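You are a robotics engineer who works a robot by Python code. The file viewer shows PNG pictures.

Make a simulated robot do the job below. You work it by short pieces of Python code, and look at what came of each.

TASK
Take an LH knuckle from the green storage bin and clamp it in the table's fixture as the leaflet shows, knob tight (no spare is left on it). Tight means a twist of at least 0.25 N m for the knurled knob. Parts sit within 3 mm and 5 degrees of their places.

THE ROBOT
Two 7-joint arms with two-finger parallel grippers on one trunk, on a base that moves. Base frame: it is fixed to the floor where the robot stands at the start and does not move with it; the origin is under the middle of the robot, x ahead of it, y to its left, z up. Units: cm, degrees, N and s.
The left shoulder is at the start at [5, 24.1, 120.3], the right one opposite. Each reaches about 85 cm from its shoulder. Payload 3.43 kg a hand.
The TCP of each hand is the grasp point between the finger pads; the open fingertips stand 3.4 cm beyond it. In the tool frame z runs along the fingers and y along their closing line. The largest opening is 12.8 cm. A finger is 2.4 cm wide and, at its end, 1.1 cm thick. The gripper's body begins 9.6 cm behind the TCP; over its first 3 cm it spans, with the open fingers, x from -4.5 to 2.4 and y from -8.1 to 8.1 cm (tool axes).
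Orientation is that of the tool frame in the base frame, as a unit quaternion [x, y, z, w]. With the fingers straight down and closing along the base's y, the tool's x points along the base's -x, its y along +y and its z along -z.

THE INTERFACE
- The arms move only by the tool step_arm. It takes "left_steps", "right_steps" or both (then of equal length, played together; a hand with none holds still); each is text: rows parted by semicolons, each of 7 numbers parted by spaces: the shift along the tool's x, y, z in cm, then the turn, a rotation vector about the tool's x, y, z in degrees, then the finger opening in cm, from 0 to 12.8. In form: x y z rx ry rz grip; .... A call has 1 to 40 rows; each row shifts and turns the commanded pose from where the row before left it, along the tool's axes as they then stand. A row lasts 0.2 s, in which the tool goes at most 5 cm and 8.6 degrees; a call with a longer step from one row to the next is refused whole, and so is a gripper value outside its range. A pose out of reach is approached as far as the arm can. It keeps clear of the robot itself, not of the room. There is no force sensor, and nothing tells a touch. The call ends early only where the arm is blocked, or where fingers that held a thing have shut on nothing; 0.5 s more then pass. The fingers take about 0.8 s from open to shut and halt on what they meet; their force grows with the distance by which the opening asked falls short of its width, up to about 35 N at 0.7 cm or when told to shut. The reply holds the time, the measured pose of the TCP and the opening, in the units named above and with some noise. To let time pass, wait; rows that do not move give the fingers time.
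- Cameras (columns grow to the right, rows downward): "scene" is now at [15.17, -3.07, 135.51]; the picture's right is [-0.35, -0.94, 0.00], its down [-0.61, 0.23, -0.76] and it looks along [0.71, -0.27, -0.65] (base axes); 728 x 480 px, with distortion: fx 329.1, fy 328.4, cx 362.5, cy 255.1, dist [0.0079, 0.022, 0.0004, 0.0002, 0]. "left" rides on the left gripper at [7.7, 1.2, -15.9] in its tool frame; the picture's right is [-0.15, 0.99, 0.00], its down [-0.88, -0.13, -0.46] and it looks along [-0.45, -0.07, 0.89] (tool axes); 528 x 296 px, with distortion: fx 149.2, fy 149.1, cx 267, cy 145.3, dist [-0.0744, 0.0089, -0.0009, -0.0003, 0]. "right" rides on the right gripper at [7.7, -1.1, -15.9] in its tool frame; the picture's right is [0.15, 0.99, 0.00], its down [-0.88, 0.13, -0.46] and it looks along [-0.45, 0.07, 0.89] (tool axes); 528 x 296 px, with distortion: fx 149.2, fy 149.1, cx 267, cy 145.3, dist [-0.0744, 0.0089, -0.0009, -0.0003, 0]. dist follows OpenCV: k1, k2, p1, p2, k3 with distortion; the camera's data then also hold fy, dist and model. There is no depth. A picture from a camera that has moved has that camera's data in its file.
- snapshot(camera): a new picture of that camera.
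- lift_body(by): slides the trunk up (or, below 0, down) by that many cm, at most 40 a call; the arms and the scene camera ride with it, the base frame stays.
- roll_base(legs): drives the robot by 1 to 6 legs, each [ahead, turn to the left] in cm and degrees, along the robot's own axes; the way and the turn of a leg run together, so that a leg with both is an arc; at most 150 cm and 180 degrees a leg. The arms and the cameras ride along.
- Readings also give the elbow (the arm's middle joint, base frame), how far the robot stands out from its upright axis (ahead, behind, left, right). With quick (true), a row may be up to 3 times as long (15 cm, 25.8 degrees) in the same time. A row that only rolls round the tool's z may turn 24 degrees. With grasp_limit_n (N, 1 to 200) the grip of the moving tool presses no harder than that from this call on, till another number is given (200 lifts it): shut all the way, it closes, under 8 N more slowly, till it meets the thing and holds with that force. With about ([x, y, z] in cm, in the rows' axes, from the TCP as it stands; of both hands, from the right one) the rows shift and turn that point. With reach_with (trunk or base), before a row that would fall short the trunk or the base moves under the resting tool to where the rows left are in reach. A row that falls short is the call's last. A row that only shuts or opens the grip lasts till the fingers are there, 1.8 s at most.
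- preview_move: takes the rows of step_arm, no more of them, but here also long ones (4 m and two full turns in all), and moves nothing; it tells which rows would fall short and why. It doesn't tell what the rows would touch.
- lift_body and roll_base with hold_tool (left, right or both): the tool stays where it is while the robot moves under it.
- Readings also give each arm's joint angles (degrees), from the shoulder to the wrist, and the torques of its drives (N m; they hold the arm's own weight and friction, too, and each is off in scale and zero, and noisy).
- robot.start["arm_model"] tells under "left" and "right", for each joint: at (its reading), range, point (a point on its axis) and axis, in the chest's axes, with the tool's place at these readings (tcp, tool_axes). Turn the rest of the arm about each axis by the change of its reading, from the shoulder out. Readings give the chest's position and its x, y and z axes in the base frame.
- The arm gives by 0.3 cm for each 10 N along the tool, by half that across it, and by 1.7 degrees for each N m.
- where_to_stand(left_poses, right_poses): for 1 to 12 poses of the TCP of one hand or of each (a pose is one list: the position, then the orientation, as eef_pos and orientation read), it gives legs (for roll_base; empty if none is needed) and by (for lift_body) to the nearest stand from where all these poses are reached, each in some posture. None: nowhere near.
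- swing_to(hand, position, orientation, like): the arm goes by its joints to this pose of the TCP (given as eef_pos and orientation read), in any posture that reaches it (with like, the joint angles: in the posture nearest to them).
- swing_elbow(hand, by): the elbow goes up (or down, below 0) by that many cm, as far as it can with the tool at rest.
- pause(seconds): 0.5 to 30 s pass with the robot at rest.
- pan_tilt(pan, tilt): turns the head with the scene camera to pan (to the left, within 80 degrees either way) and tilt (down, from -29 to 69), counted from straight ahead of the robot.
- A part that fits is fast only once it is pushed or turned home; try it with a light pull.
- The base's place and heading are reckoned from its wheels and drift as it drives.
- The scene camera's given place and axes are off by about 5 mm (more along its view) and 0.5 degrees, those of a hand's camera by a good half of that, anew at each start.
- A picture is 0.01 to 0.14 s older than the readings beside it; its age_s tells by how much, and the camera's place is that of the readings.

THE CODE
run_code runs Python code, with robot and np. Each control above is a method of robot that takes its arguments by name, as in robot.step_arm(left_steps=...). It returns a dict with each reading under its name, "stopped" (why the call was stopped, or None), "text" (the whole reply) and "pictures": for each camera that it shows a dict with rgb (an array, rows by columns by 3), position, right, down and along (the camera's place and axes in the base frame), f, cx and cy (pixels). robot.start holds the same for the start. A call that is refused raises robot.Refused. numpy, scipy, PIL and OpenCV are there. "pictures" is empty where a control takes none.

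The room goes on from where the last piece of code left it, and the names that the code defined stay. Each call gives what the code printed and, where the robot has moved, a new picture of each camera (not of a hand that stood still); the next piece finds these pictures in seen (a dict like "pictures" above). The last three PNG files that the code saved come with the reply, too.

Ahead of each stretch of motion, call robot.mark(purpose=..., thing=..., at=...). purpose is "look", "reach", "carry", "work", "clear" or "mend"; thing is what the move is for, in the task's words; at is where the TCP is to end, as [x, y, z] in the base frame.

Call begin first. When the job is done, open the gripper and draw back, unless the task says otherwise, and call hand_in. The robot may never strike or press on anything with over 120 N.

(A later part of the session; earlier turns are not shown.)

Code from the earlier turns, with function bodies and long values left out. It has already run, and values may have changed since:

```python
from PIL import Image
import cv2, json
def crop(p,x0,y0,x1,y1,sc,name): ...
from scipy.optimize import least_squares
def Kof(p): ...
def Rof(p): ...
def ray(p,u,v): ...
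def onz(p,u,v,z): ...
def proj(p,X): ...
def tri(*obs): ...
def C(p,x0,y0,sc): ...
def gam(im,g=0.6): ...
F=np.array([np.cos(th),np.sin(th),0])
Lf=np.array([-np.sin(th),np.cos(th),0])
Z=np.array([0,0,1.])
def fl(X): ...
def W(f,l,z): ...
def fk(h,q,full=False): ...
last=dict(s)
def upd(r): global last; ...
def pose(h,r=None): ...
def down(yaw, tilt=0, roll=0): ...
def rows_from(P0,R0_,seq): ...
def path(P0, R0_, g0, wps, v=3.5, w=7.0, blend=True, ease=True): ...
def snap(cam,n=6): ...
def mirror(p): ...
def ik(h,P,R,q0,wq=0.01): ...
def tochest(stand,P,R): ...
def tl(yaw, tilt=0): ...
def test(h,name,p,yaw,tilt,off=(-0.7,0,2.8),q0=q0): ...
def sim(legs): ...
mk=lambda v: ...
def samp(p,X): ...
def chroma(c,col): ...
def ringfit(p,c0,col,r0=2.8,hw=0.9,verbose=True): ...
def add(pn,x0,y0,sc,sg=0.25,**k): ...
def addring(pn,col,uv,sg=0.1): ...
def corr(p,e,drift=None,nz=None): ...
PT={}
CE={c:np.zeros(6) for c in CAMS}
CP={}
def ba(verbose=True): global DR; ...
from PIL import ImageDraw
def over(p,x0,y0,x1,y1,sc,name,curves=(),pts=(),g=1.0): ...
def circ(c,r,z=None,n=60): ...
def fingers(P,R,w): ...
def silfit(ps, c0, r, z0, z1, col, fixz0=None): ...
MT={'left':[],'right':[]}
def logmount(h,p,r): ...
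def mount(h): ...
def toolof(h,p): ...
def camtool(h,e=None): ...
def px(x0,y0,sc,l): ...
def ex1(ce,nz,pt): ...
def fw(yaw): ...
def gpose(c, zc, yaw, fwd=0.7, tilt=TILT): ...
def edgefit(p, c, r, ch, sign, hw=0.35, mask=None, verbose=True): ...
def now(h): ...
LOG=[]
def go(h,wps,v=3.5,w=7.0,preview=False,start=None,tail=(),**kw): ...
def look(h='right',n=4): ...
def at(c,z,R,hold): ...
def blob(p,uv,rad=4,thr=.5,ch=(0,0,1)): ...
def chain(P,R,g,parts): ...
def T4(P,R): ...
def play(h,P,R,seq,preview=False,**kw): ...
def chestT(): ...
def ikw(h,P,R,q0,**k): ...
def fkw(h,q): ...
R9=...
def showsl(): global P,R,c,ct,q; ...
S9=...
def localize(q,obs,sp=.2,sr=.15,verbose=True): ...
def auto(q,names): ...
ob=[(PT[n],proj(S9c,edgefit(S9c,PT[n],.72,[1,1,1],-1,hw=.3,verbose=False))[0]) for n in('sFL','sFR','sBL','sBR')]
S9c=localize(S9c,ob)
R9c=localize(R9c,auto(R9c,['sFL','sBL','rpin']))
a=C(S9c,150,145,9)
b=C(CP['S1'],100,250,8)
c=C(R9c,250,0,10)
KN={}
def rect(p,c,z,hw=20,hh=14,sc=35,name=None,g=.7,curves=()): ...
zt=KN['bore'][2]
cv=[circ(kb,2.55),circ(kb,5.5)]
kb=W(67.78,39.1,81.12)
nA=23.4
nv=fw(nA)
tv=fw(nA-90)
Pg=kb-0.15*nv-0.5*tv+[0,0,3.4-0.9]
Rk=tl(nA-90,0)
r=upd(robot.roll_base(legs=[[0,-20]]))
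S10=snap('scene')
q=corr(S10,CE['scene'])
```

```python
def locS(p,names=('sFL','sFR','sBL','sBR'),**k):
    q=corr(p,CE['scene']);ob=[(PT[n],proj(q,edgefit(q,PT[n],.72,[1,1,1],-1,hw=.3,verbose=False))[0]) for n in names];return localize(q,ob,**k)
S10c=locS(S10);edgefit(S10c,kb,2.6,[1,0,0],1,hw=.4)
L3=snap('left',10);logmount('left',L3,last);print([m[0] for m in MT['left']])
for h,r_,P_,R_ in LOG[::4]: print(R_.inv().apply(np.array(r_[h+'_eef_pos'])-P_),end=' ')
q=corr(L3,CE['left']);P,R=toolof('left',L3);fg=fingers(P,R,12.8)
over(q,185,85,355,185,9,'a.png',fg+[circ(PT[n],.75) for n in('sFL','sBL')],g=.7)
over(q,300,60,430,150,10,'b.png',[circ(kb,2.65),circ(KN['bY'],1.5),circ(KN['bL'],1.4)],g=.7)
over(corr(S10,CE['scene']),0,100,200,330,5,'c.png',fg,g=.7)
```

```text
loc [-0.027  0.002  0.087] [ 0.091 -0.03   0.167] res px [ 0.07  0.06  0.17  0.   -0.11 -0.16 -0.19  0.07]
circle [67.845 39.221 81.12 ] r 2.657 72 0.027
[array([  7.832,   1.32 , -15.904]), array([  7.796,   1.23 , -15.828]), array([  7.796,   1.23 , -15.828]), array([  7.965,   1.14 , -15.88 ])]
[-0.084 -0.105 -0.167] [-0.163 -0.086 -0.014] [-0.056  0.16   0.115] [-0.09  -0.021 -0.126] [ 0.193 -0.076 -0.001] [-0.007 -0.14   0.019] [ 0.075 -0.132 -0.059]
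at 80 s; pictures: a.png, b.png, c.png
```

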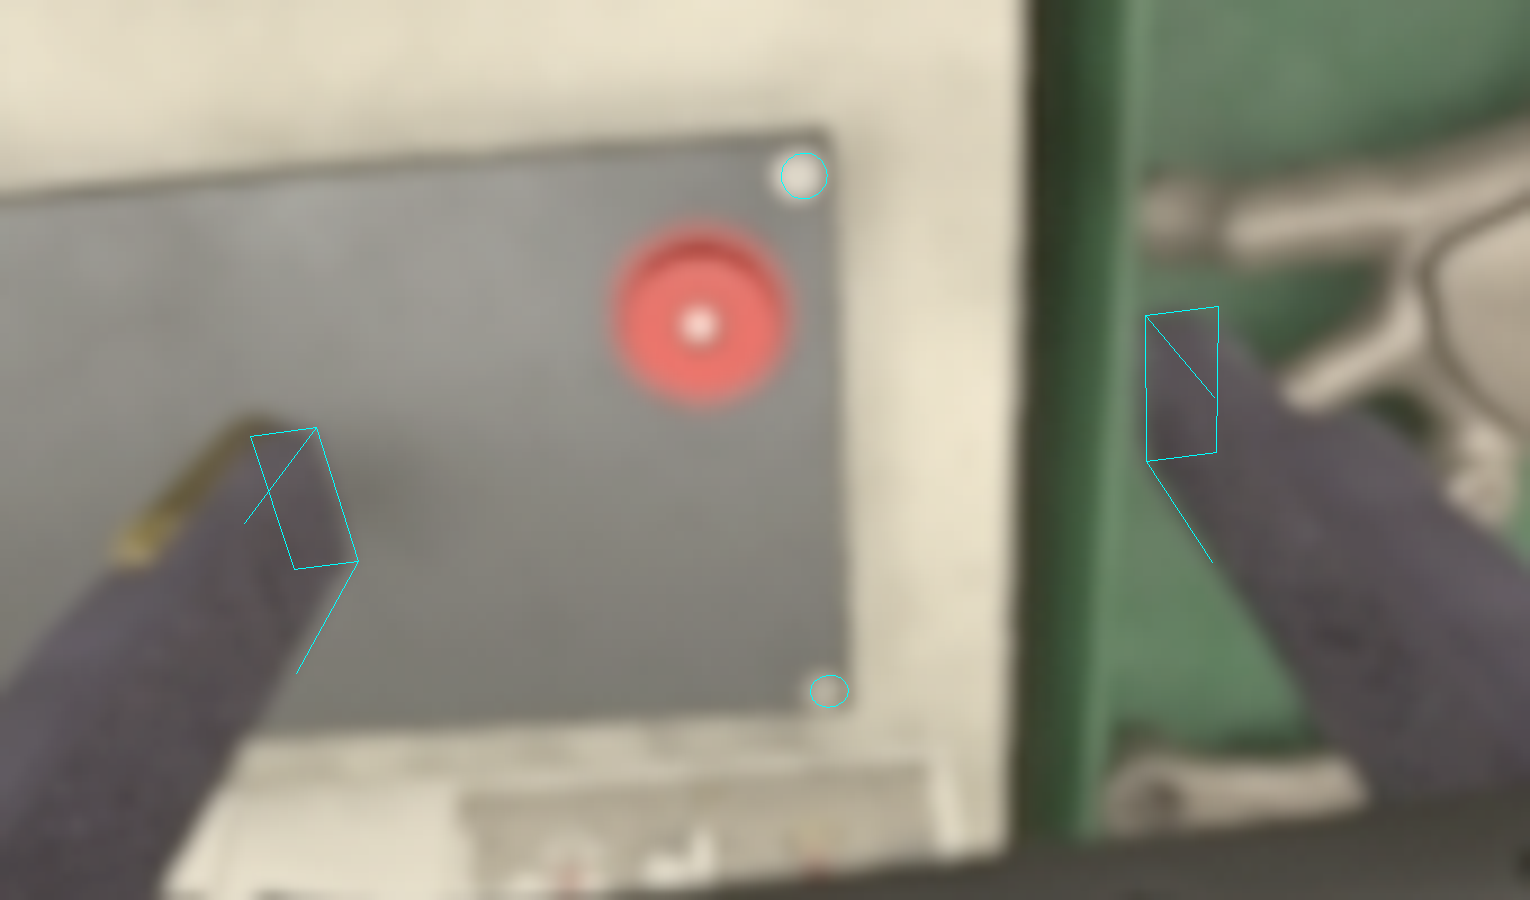

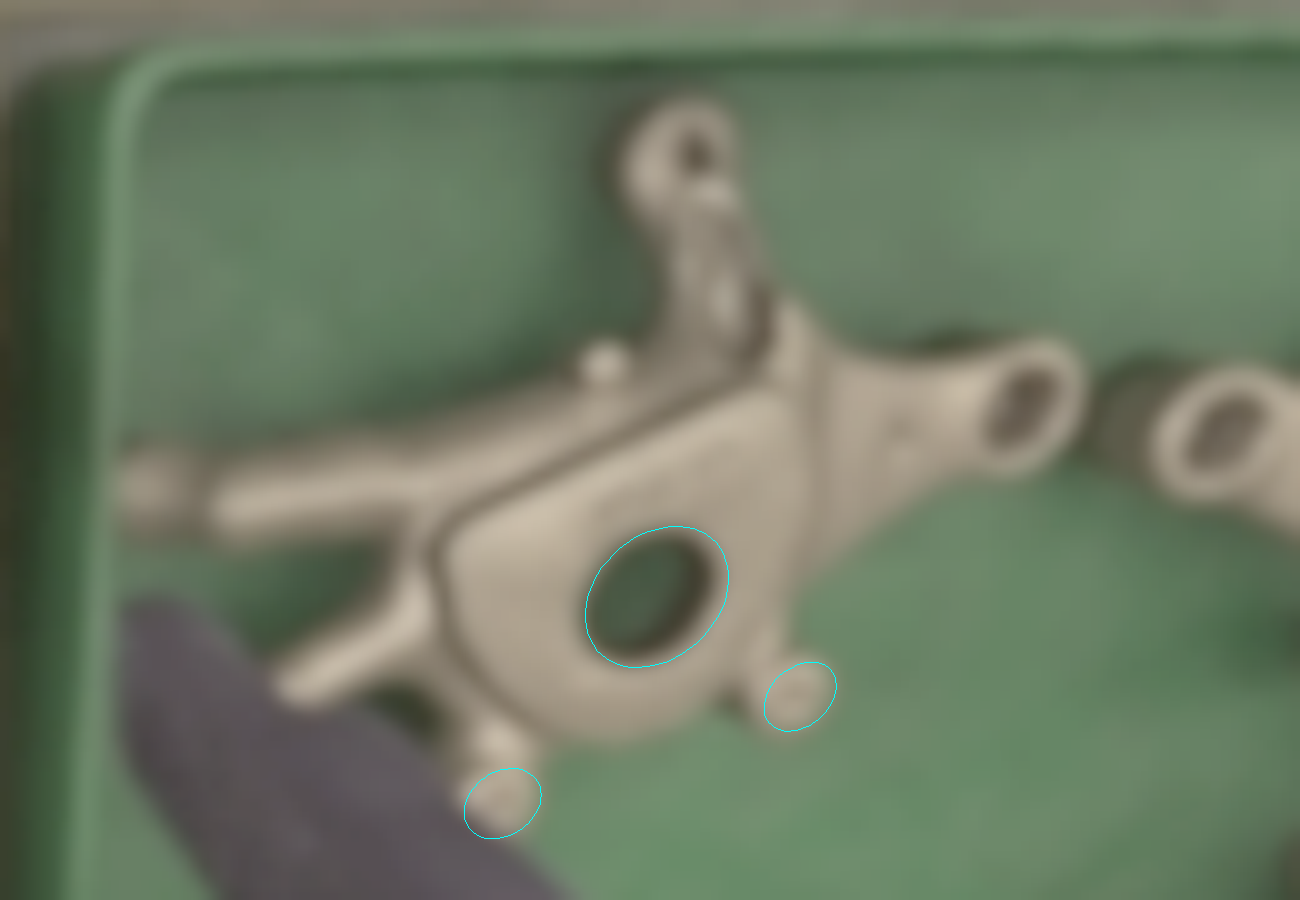

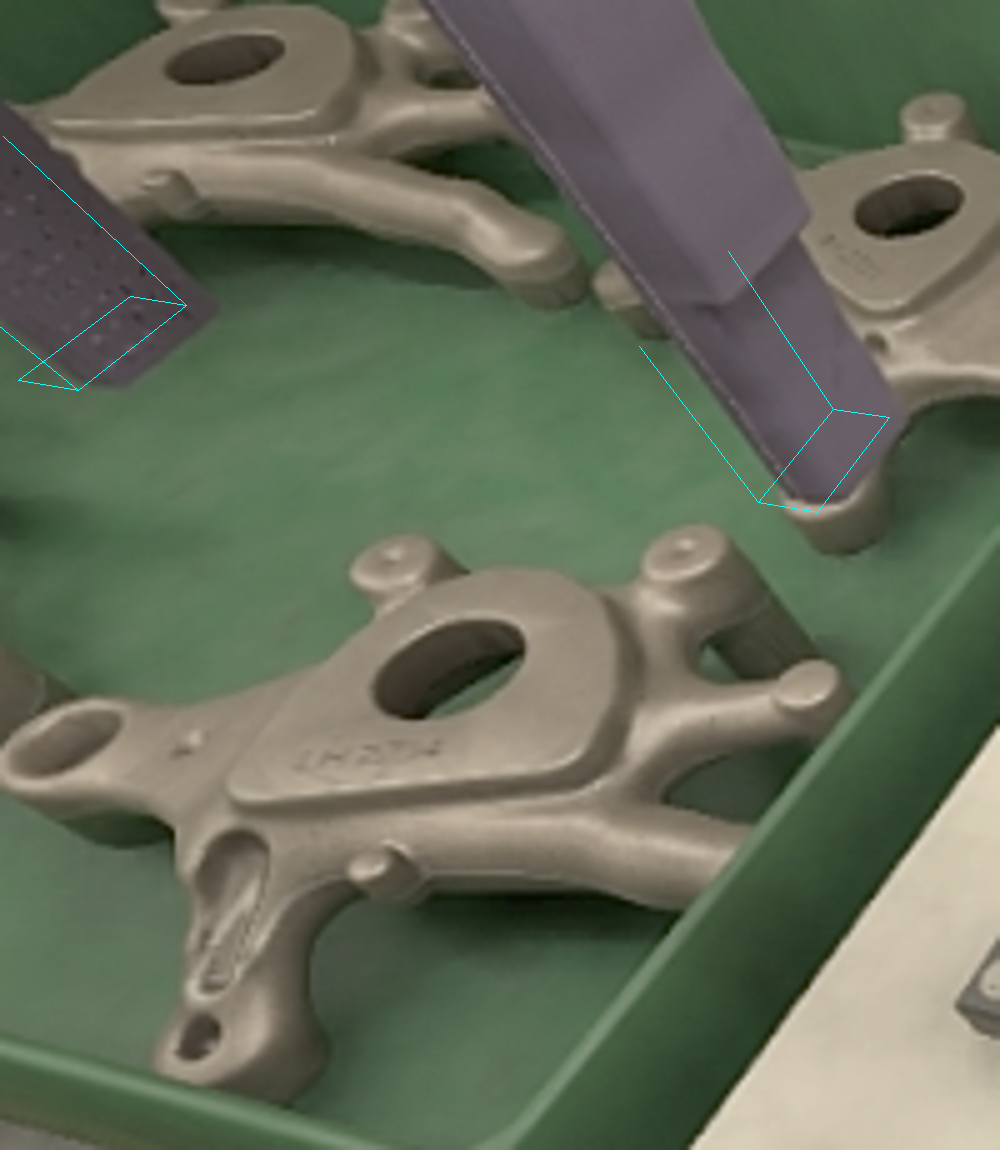

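```python
MT['left'].pop(2)
wps=[(Pg+[0,0,13],Rk,12.8),(Pg+[0,0,3],Rk,12.8)]
r=go('left',wps,v=3.8,w=8,preview=True)
if 'every row' in r['text']:
    go('left',wps,v=3.8,w=8)
    L4=snap('left',10);q=corr(L4,CE['left']);P,R=now('left');fg=fingers(P,R,12.8)
    edge=np.array([kb-5.9*nv-4.5*tv,kb-5.9*nv+4.5*tv])
    cv=[circ(kb,2.65),circ(KN['bY'],1.5),circ(KN['bL'],1.4),circ(KN['thumb'],1.2),edge]
    over(q,170,0,370,200,6,'a.png',fg+cv,g=.7)
    S11=snap('scene');S11c=locS(S11)
    over(S11c,0,160,190,330,7,'b.png',fg+cv,g=.7)
    cb=edgefit(q,kb,2.6,[1,0,0],1,hw=.5)
```

```text
18 every row is in reach
left 18 rows; t 84.2 at [67.279 39.605 86.49 ] err [-0.165  0.106 -0.13 ] read err [-0.027  0.084 -0.14 ] rot err [ 0.106 -0.104 -0.007] w 12.8 
  q [79.1, 69.6, -96.1, 49.8, -82.4, 75.1, -90.7] tq [9.29, 2.34, 4.73, -1.36, 0.03, 0.0, -0.13] chest [15.56, -35.71, 120.03]
loc [-0.031  0.039  0.073] [ 0.087 -0.036  0.235] res px [ 0.07  0.1   0.14 -0.03 -0.12 -0.17 -0.15  0.07]
circle [67.593 39.473 81.12 ] r 2.622 72 0.011
at 84 s; pictures: scene, left, a.png, b.png
```

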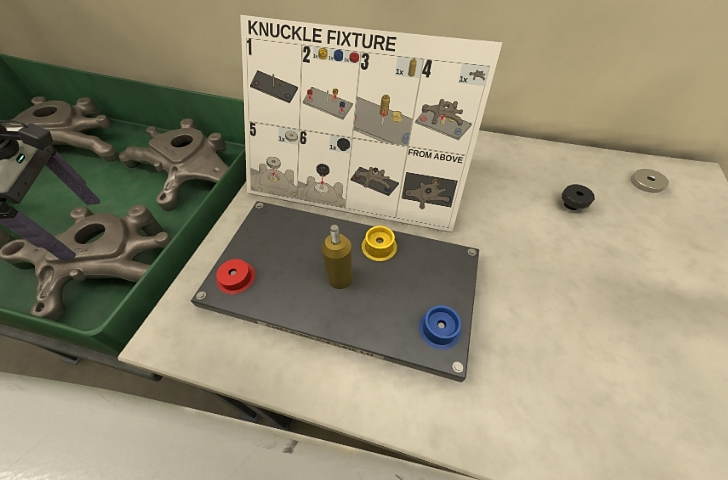

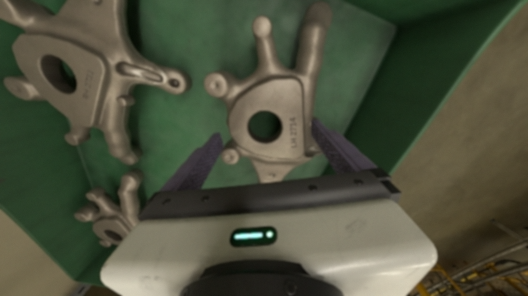

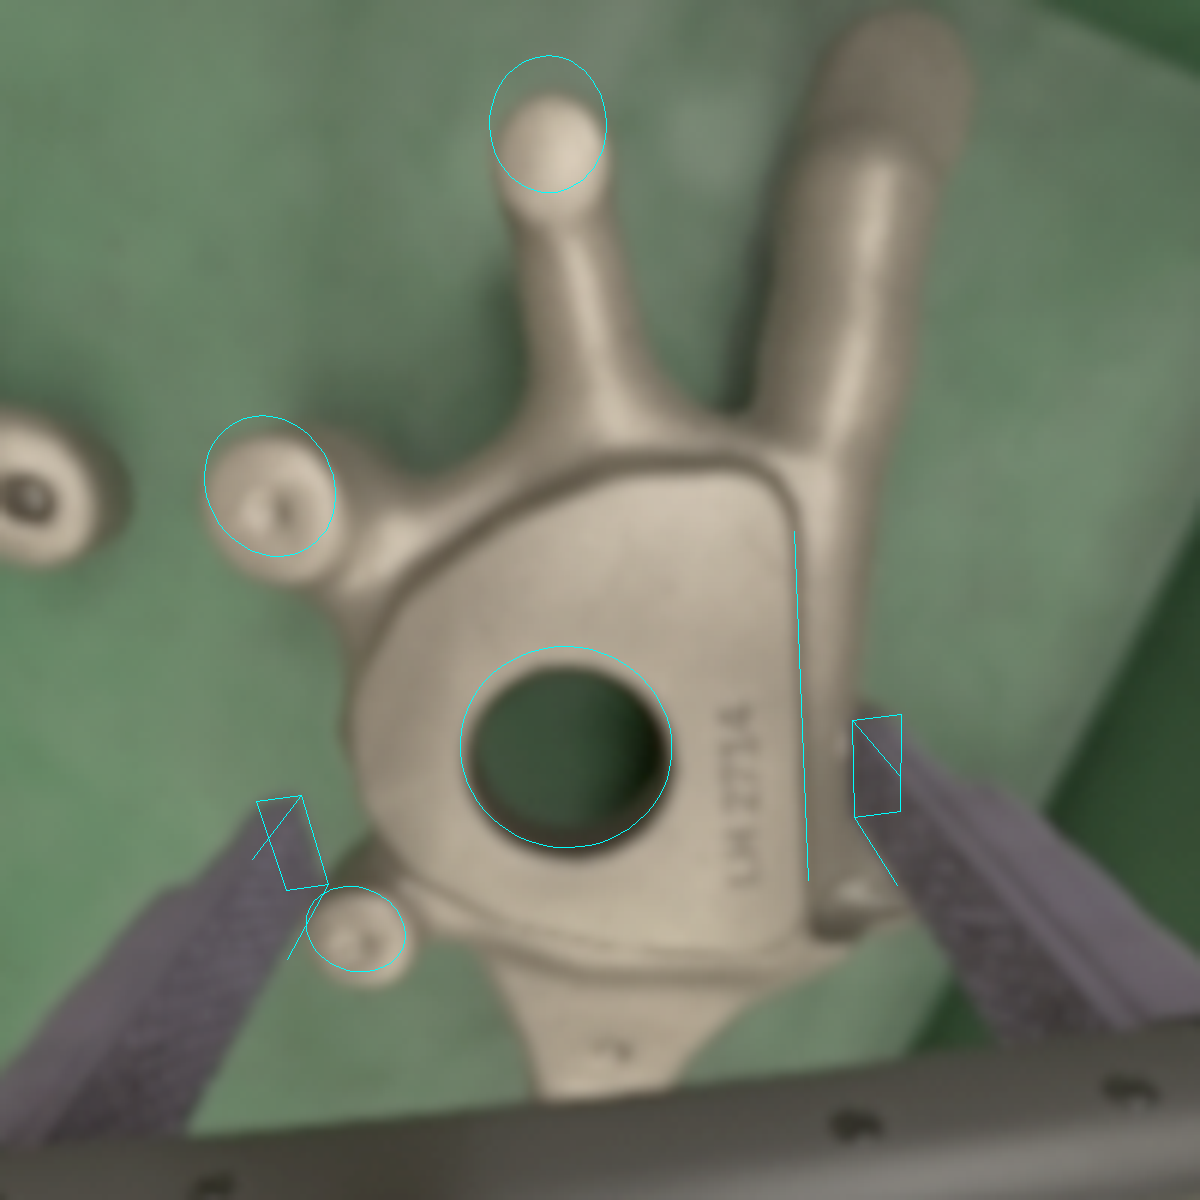

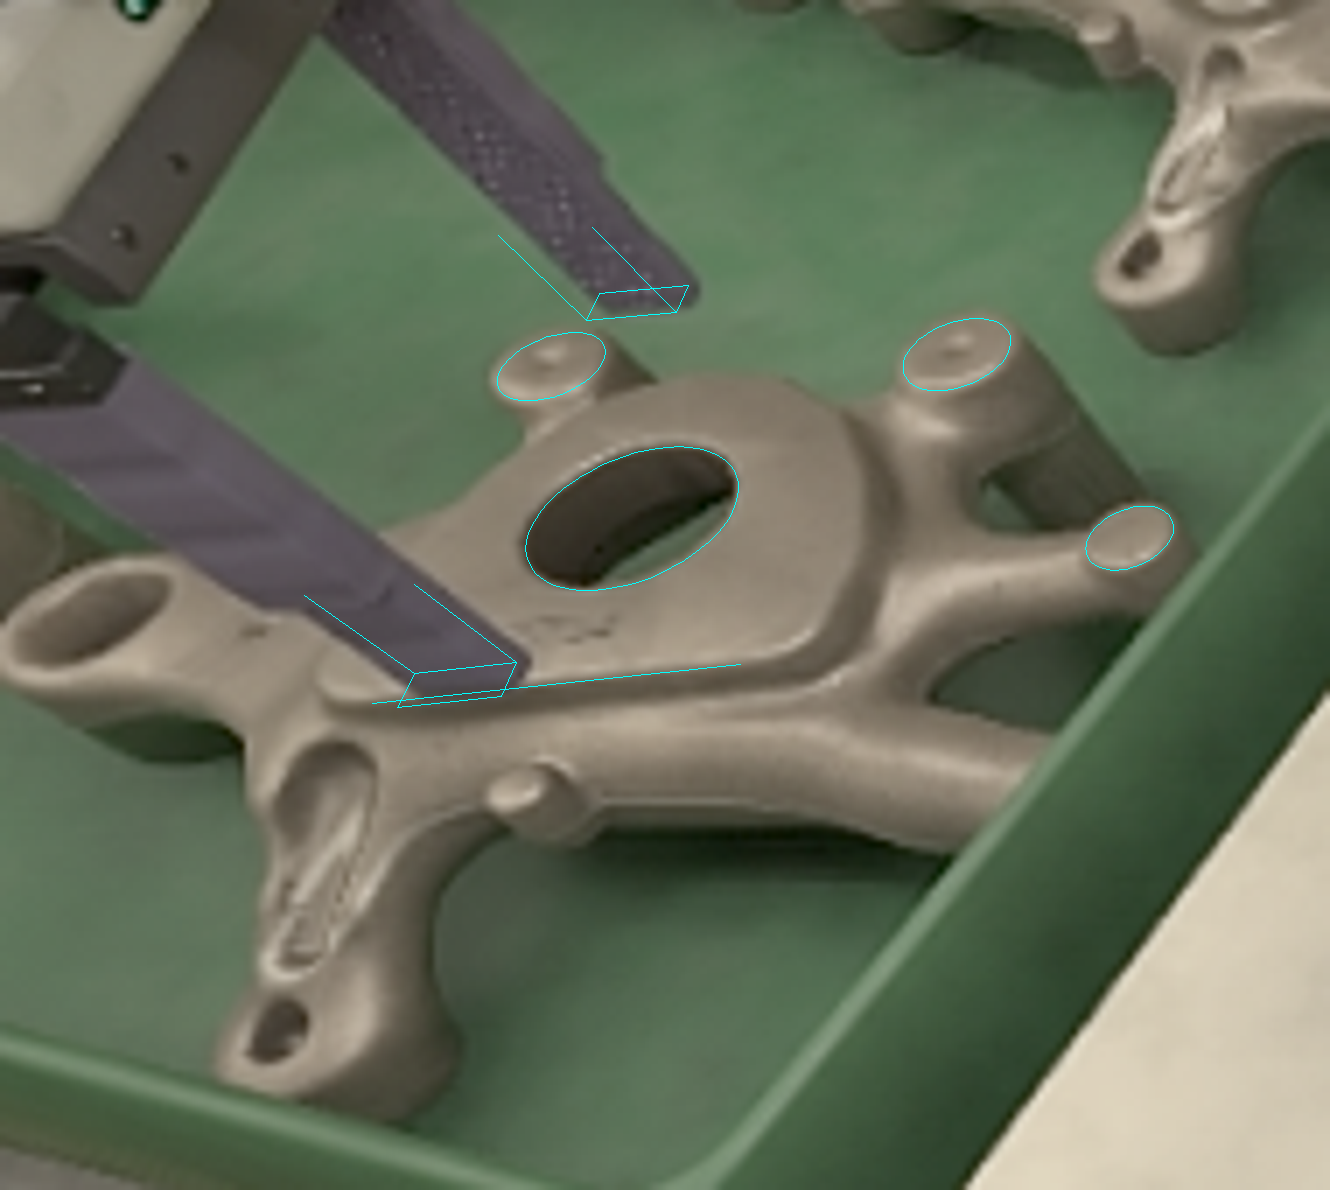

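```python
ob=[(kb,proj(q,cb)[0])]+list(zip([KN['bY'],KN['bL'],KN['thumb']],px(170,0,6,[(284,510),(360,941),(553,155)])))
L4c=localize(q,ob,sp=.4,sr=.15)
offL=L4c['position']-q['position']
a=C(S11c,0,160,7);b=C(CP['S1'],100,250,8)
L3c=corr(L3,CE['left']);L3c=localize(L3c,auto(L3c,['sFL','sBL','rpin'])+[(kb,px(300,60,10,[(650,596)])[0]),(KN['bY'],px(300,60,10,[(498,803)])[0]),(KN['bL'],px(300,60,10,[(792,697)])[0])],sp=.4,sr=.2)
c=C(L3c,300,60,10)
KN['eye'],e=tri(a(90,621),b(190,537),c(1024,409));print('eye',fl(KN['eye']),e)
KN['feye'],e=tri(a(279,1031),c(697,153));print('feye',fl(KN['feye']),e)
for z in(75,76,77,78): X=onz(L4c,*px(170,0,6,[(897,92)])[0],z);d=fl(X-kb);print('arm end',z,fl(X),np.hypot(*d[:2]),np.degrees(np.arctan2(d[1],d[0])))
for n,m in(('eye','rring'),('bY','yring'),('bY','bring')):
    d=fl(KN[n]-kb);e=fl(PT[m]-PT['stud']);print(n,np.hypot(*d[:2]),np.degrees(np.arctan2(d[1],d[0])),m,np.hypot(*e[:2]),np.degrees(np.arctan2(e[1],e[0])))
print('legY foot z by R9', [ (z,fl(onz(R9c,*px(250,0,10,[(833,470)])[0],z)).round(1)) for z in(72,72.5,73)])
Pt=kb-0.2*nv-0.5*tv
rect(L4c,(67,38),zt-.4,hw=10,hh=10,sc=55,name='a.png',curves=[circ(kb,2.65)]+fingers(Pt,Rk,12.8))
rect(L3c,(64,38),zt-2,name='b.png',curves=[circ(kb,2.65)])
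```

```text
loc [ 0.206 -0.434  0.218] [-0.028 -0.028  0.055] res px [ 0.06 -0.02 -0.72 -0.12  0.36 -0.01  0.1   0.12]
loc [ 0.044  0.152 -0.029] [ 0.117  0.024 -0.024] res px [-0.03 -0.05  0.02 -0.19  0.02  0.11  0.02  0.15 -0.17  0.05  0.16 -0.1 ]
eye [62.462 55.355 77.329] [0.14, 0.07, 0.19]
feye [53.067 40.909 76.282] [0.09, 0.09]
arm end 75 [64.079 21.729 75.   ] 17.760435633065885 -102.02744654797345
arm end 76 [64.27  22.072 76.   ] 17.386373221352716 -101.64779393866836
arm end 77 [64.46  22.414 77.   ] 17.013107730244673 -101.25146422233776
arm end 78 [64.651 22.756 78.   ] 16.640692786735084 -100.83737440706054
eye 17.102546424887354 108.11778675540515 rring 17.129887250822577 104.95418503653269
bY 9.11920766650174 -27.927555538968242 yring 9.200433936299618 -30.18403962757967
bY 9.11920766650174 -27.927555538968242 bring 17.5355829893143 -105.00165333312849
legY foot z by R9 [(72, array([76.2, 35.5, 72. ])), (72.5, array([76.1, 35.1, 72.5])), (73, array([75.9, 34.7, 73. ]))]
at 84 s; pictures: a.png, b.png
```

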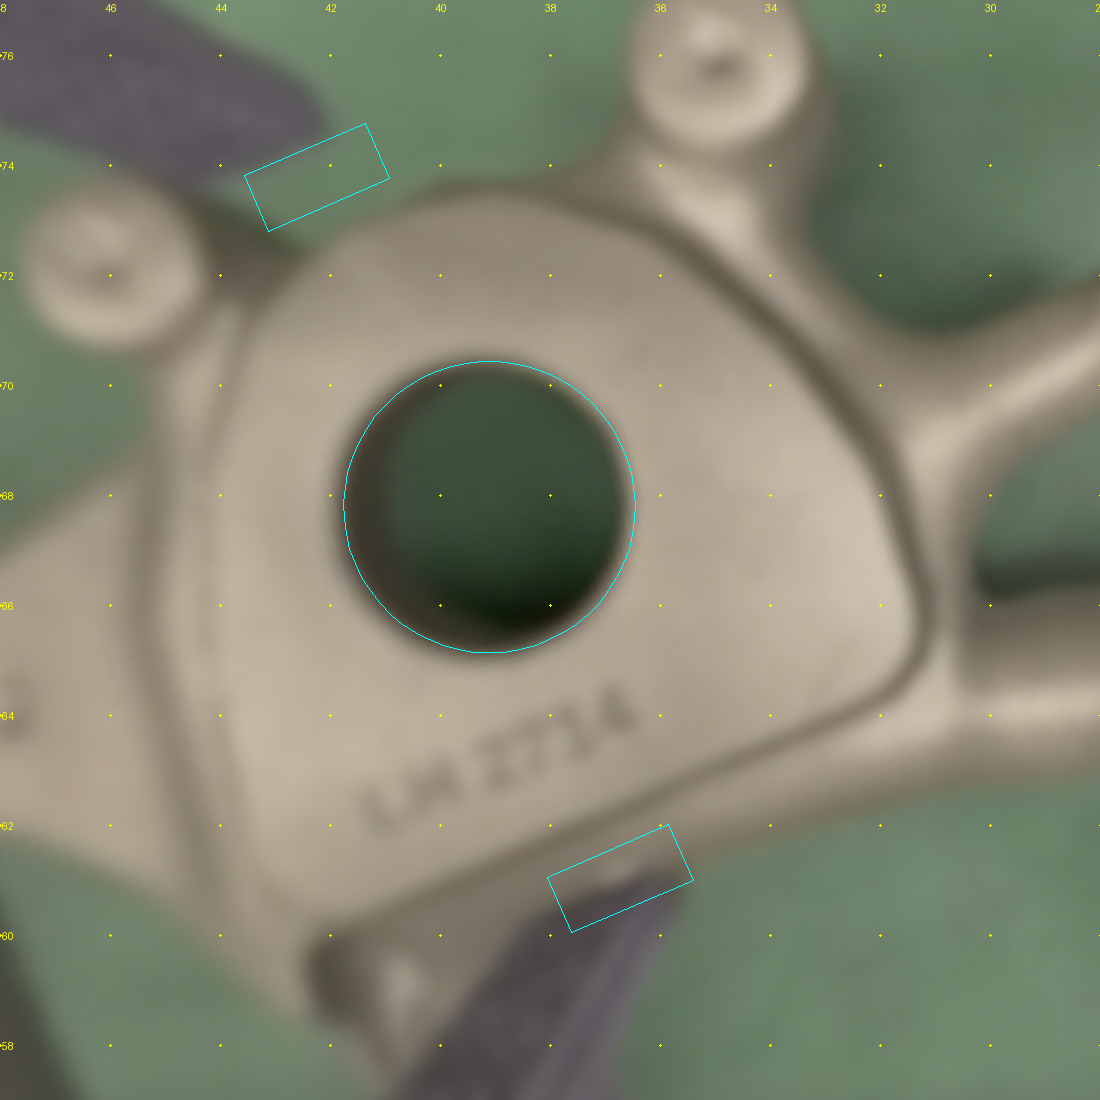

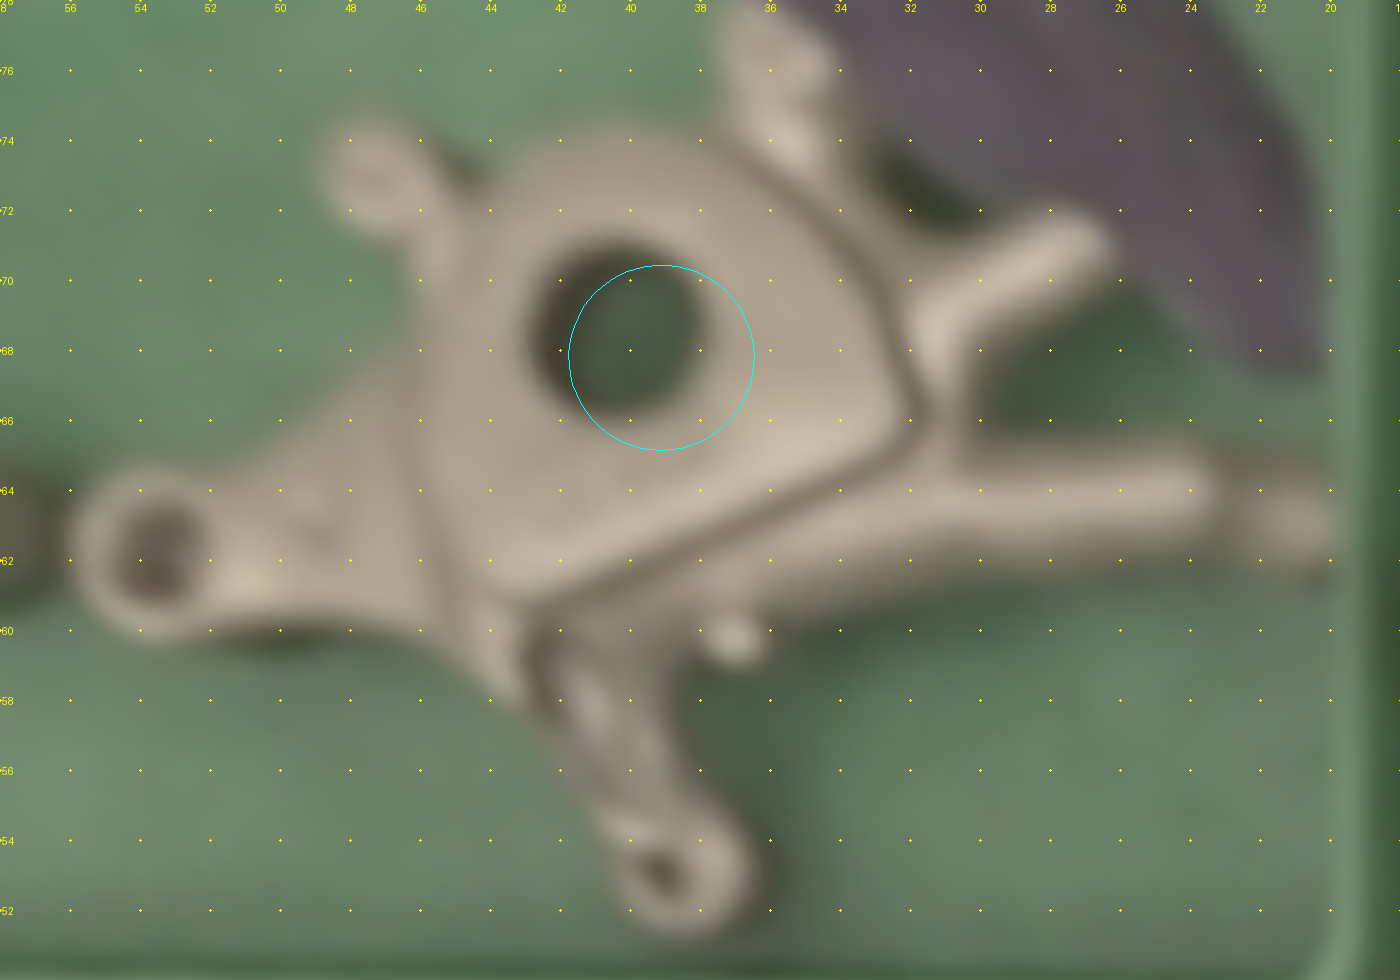

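```python
tip=P+R.apply([1.2,-6.4,3.4]);print((proj(S11c,tip+offL)-proj(S11c,tip))*7)
Rk=tl(22.9-90,0)
Pg=kb-0.22*nv-0.45*tv+[0,0,3.4-0.9]-offL
robot.mark(purpose='reach',thing='LH knuckle',at=Pg.round(1).tolist())
go('left',[(Pg+[0,0,1.8],Rk,12.8),(Pg,Rk,12.8)],v=.9)
L5=snap('left',10);q=corr(L5,CE['left']);P,R=now('left');fg=fingers(P,R,12.8)
cb=edgefit(q,kb-offL,2.6,[1,0,0],1,hw=.5);print('bore in tool',R.inv().apply(cb-P))
over(q,170,0,370,200,6,'a.png',fg+[c-offL for c in cv],g=.7)
S12=snap('scene');S12c=locS(S12)
over(S12c,30,190,160,290,10,'b.png',fingers(P+offL,R,12.8),g=.7)
```

```text
[[12.911 -7.178]]
left 5 rows; t 85.9 at [67.112 39.919 83.796] err [-0.081  0.059  0.394] read err [ 0.073 -0.303  0.428] rot err [-0.454  1.039  0.056] w 12.8 
  q [74.9, 66.1, -95.9, 43.7, -79.8, 73.2, -94.3] tq [8.61, 2.16, 3.8, -2.13, 0.15, -1.05, -0.19] chest [15.43, -35.78, 120.14]
circle [67.554 39.745 80.902] r 2.655 72 0.013
bore in tool [ 0.332 -0.396  2.887]
loc [-0.037  0.054  0.062] [ 0.084 -0.036  0.241] res px [ 0.05  0.12  0.13 -0.03 -0.08 -0.18 -0.16  0.05]
at 86 s; pictures: scene, left, a.png, b.png
```

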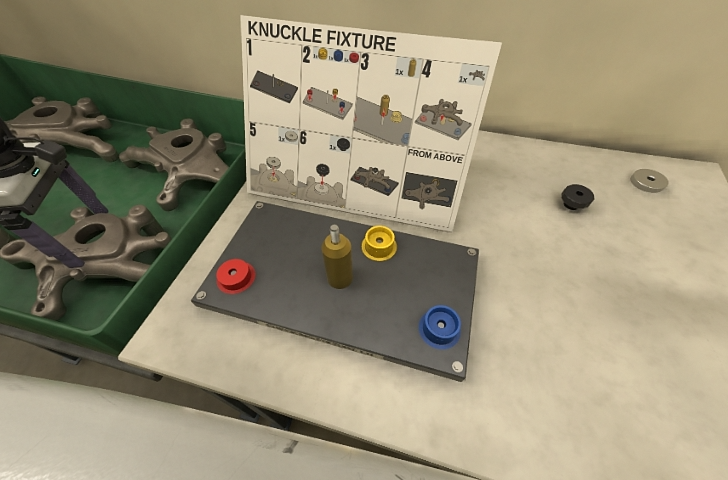

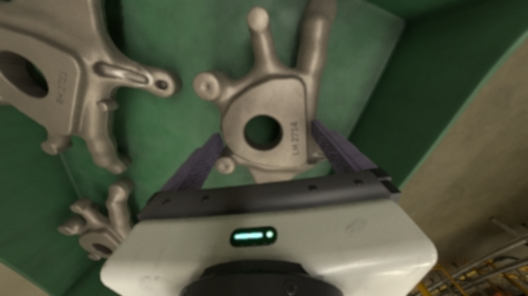

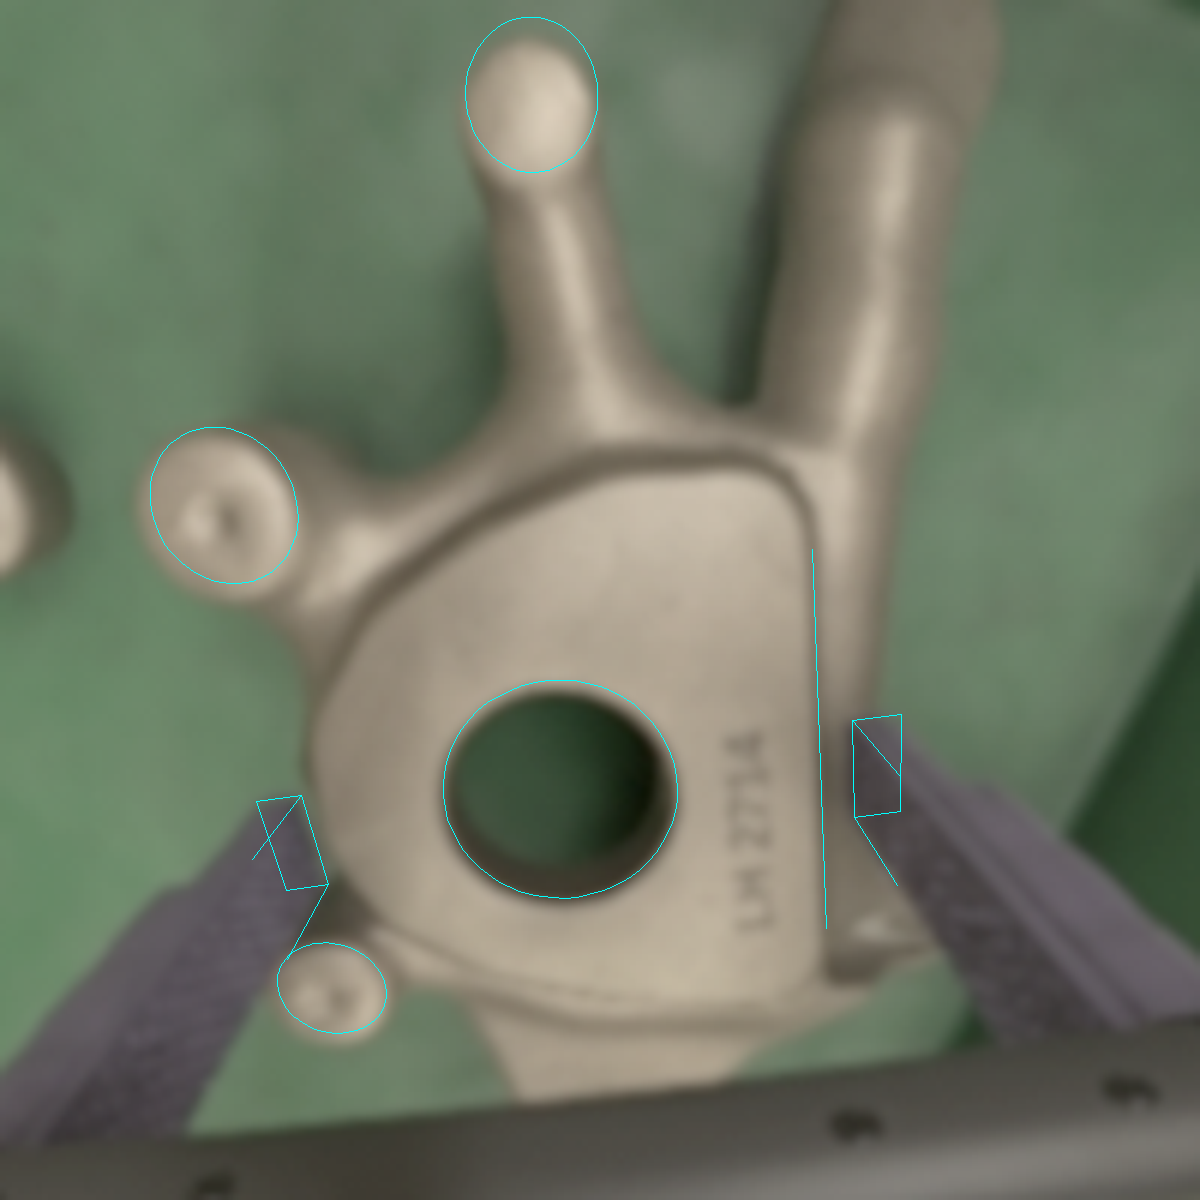

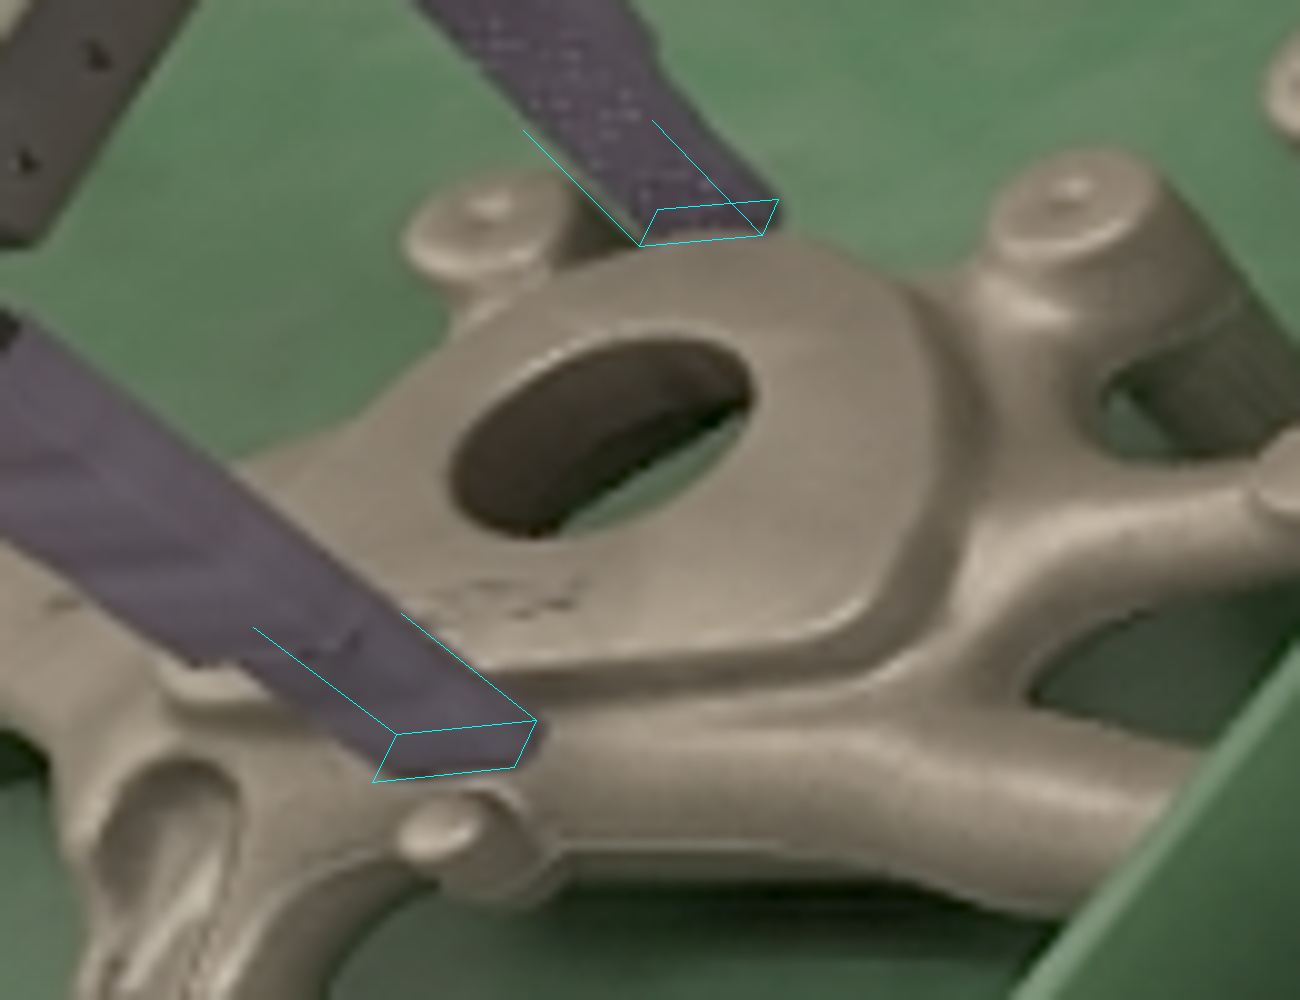

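```python
P,R=now('left')
Pn=P+0.1*nv+[0,0,.17]
play('left',P,R,[(Pn,R,12.3),(Pn,R,0.0)])
L6=snap('left',10);q=corr(L6,CE['left']);P,R=now('left');fg=fingers(P,R,last['left_width'])
cb=edgefit(q,kb-offL,2.6,[1,0,0],1,hw=.5);print('bore in tool',R.inv().apply(cb-P),fl((R*Rk.inv()).as_rotvec(degrees=True)))
over(q,170,0,370,200,6,'a.png',fg+[c-offL for c in cv],g=.7)
S13=snap('scene');S13c=locS(S13);edgefit(S13c,kb,2.6,[1,0,0],1,hw=.4);edgefit(S12c,kb,2.6,[1,0,0],1,hw=.4)
over(S13c,30,190,160,290,10,'b.png',[],g=.7)
```

```text
left 2 rows; t 87.8 at [68.373 40.168 84.73 ] err [1.17  0.209 0.764] read err [1.267 0.196 0.724] rot err [ 1.417 -2.775 -0.133] w 0.0 
  q [75.9, 67.0, -95.3, 45.2, -81.0, 71.3, -93.4] tq [-3.0, 3.27, -2.63, 0.52, 0.75, 4.5, 0.06] chest [15.44, -35.82, 120.14]
circle [67.605 39.588 80.902] r 2.68 56 0.012
bore in tool [0.251 1.065 3.793] [ 0.963 -1.736 -0.076]
loc [-0.003  0.025  0.05 ] [ 0.099 -0.02   0.214] res px [ 0.1   0.03  0.17 -0.04 -0.19 -0.13 -0.16  0.11]
circle [67.822 39.243 81.12 ] r 2.68 59 0.016
circle [67.837 39.239 81.12 ] r 2.655 68 0.026
at 88 s; pictures: scene, left, a.png, b.png
```

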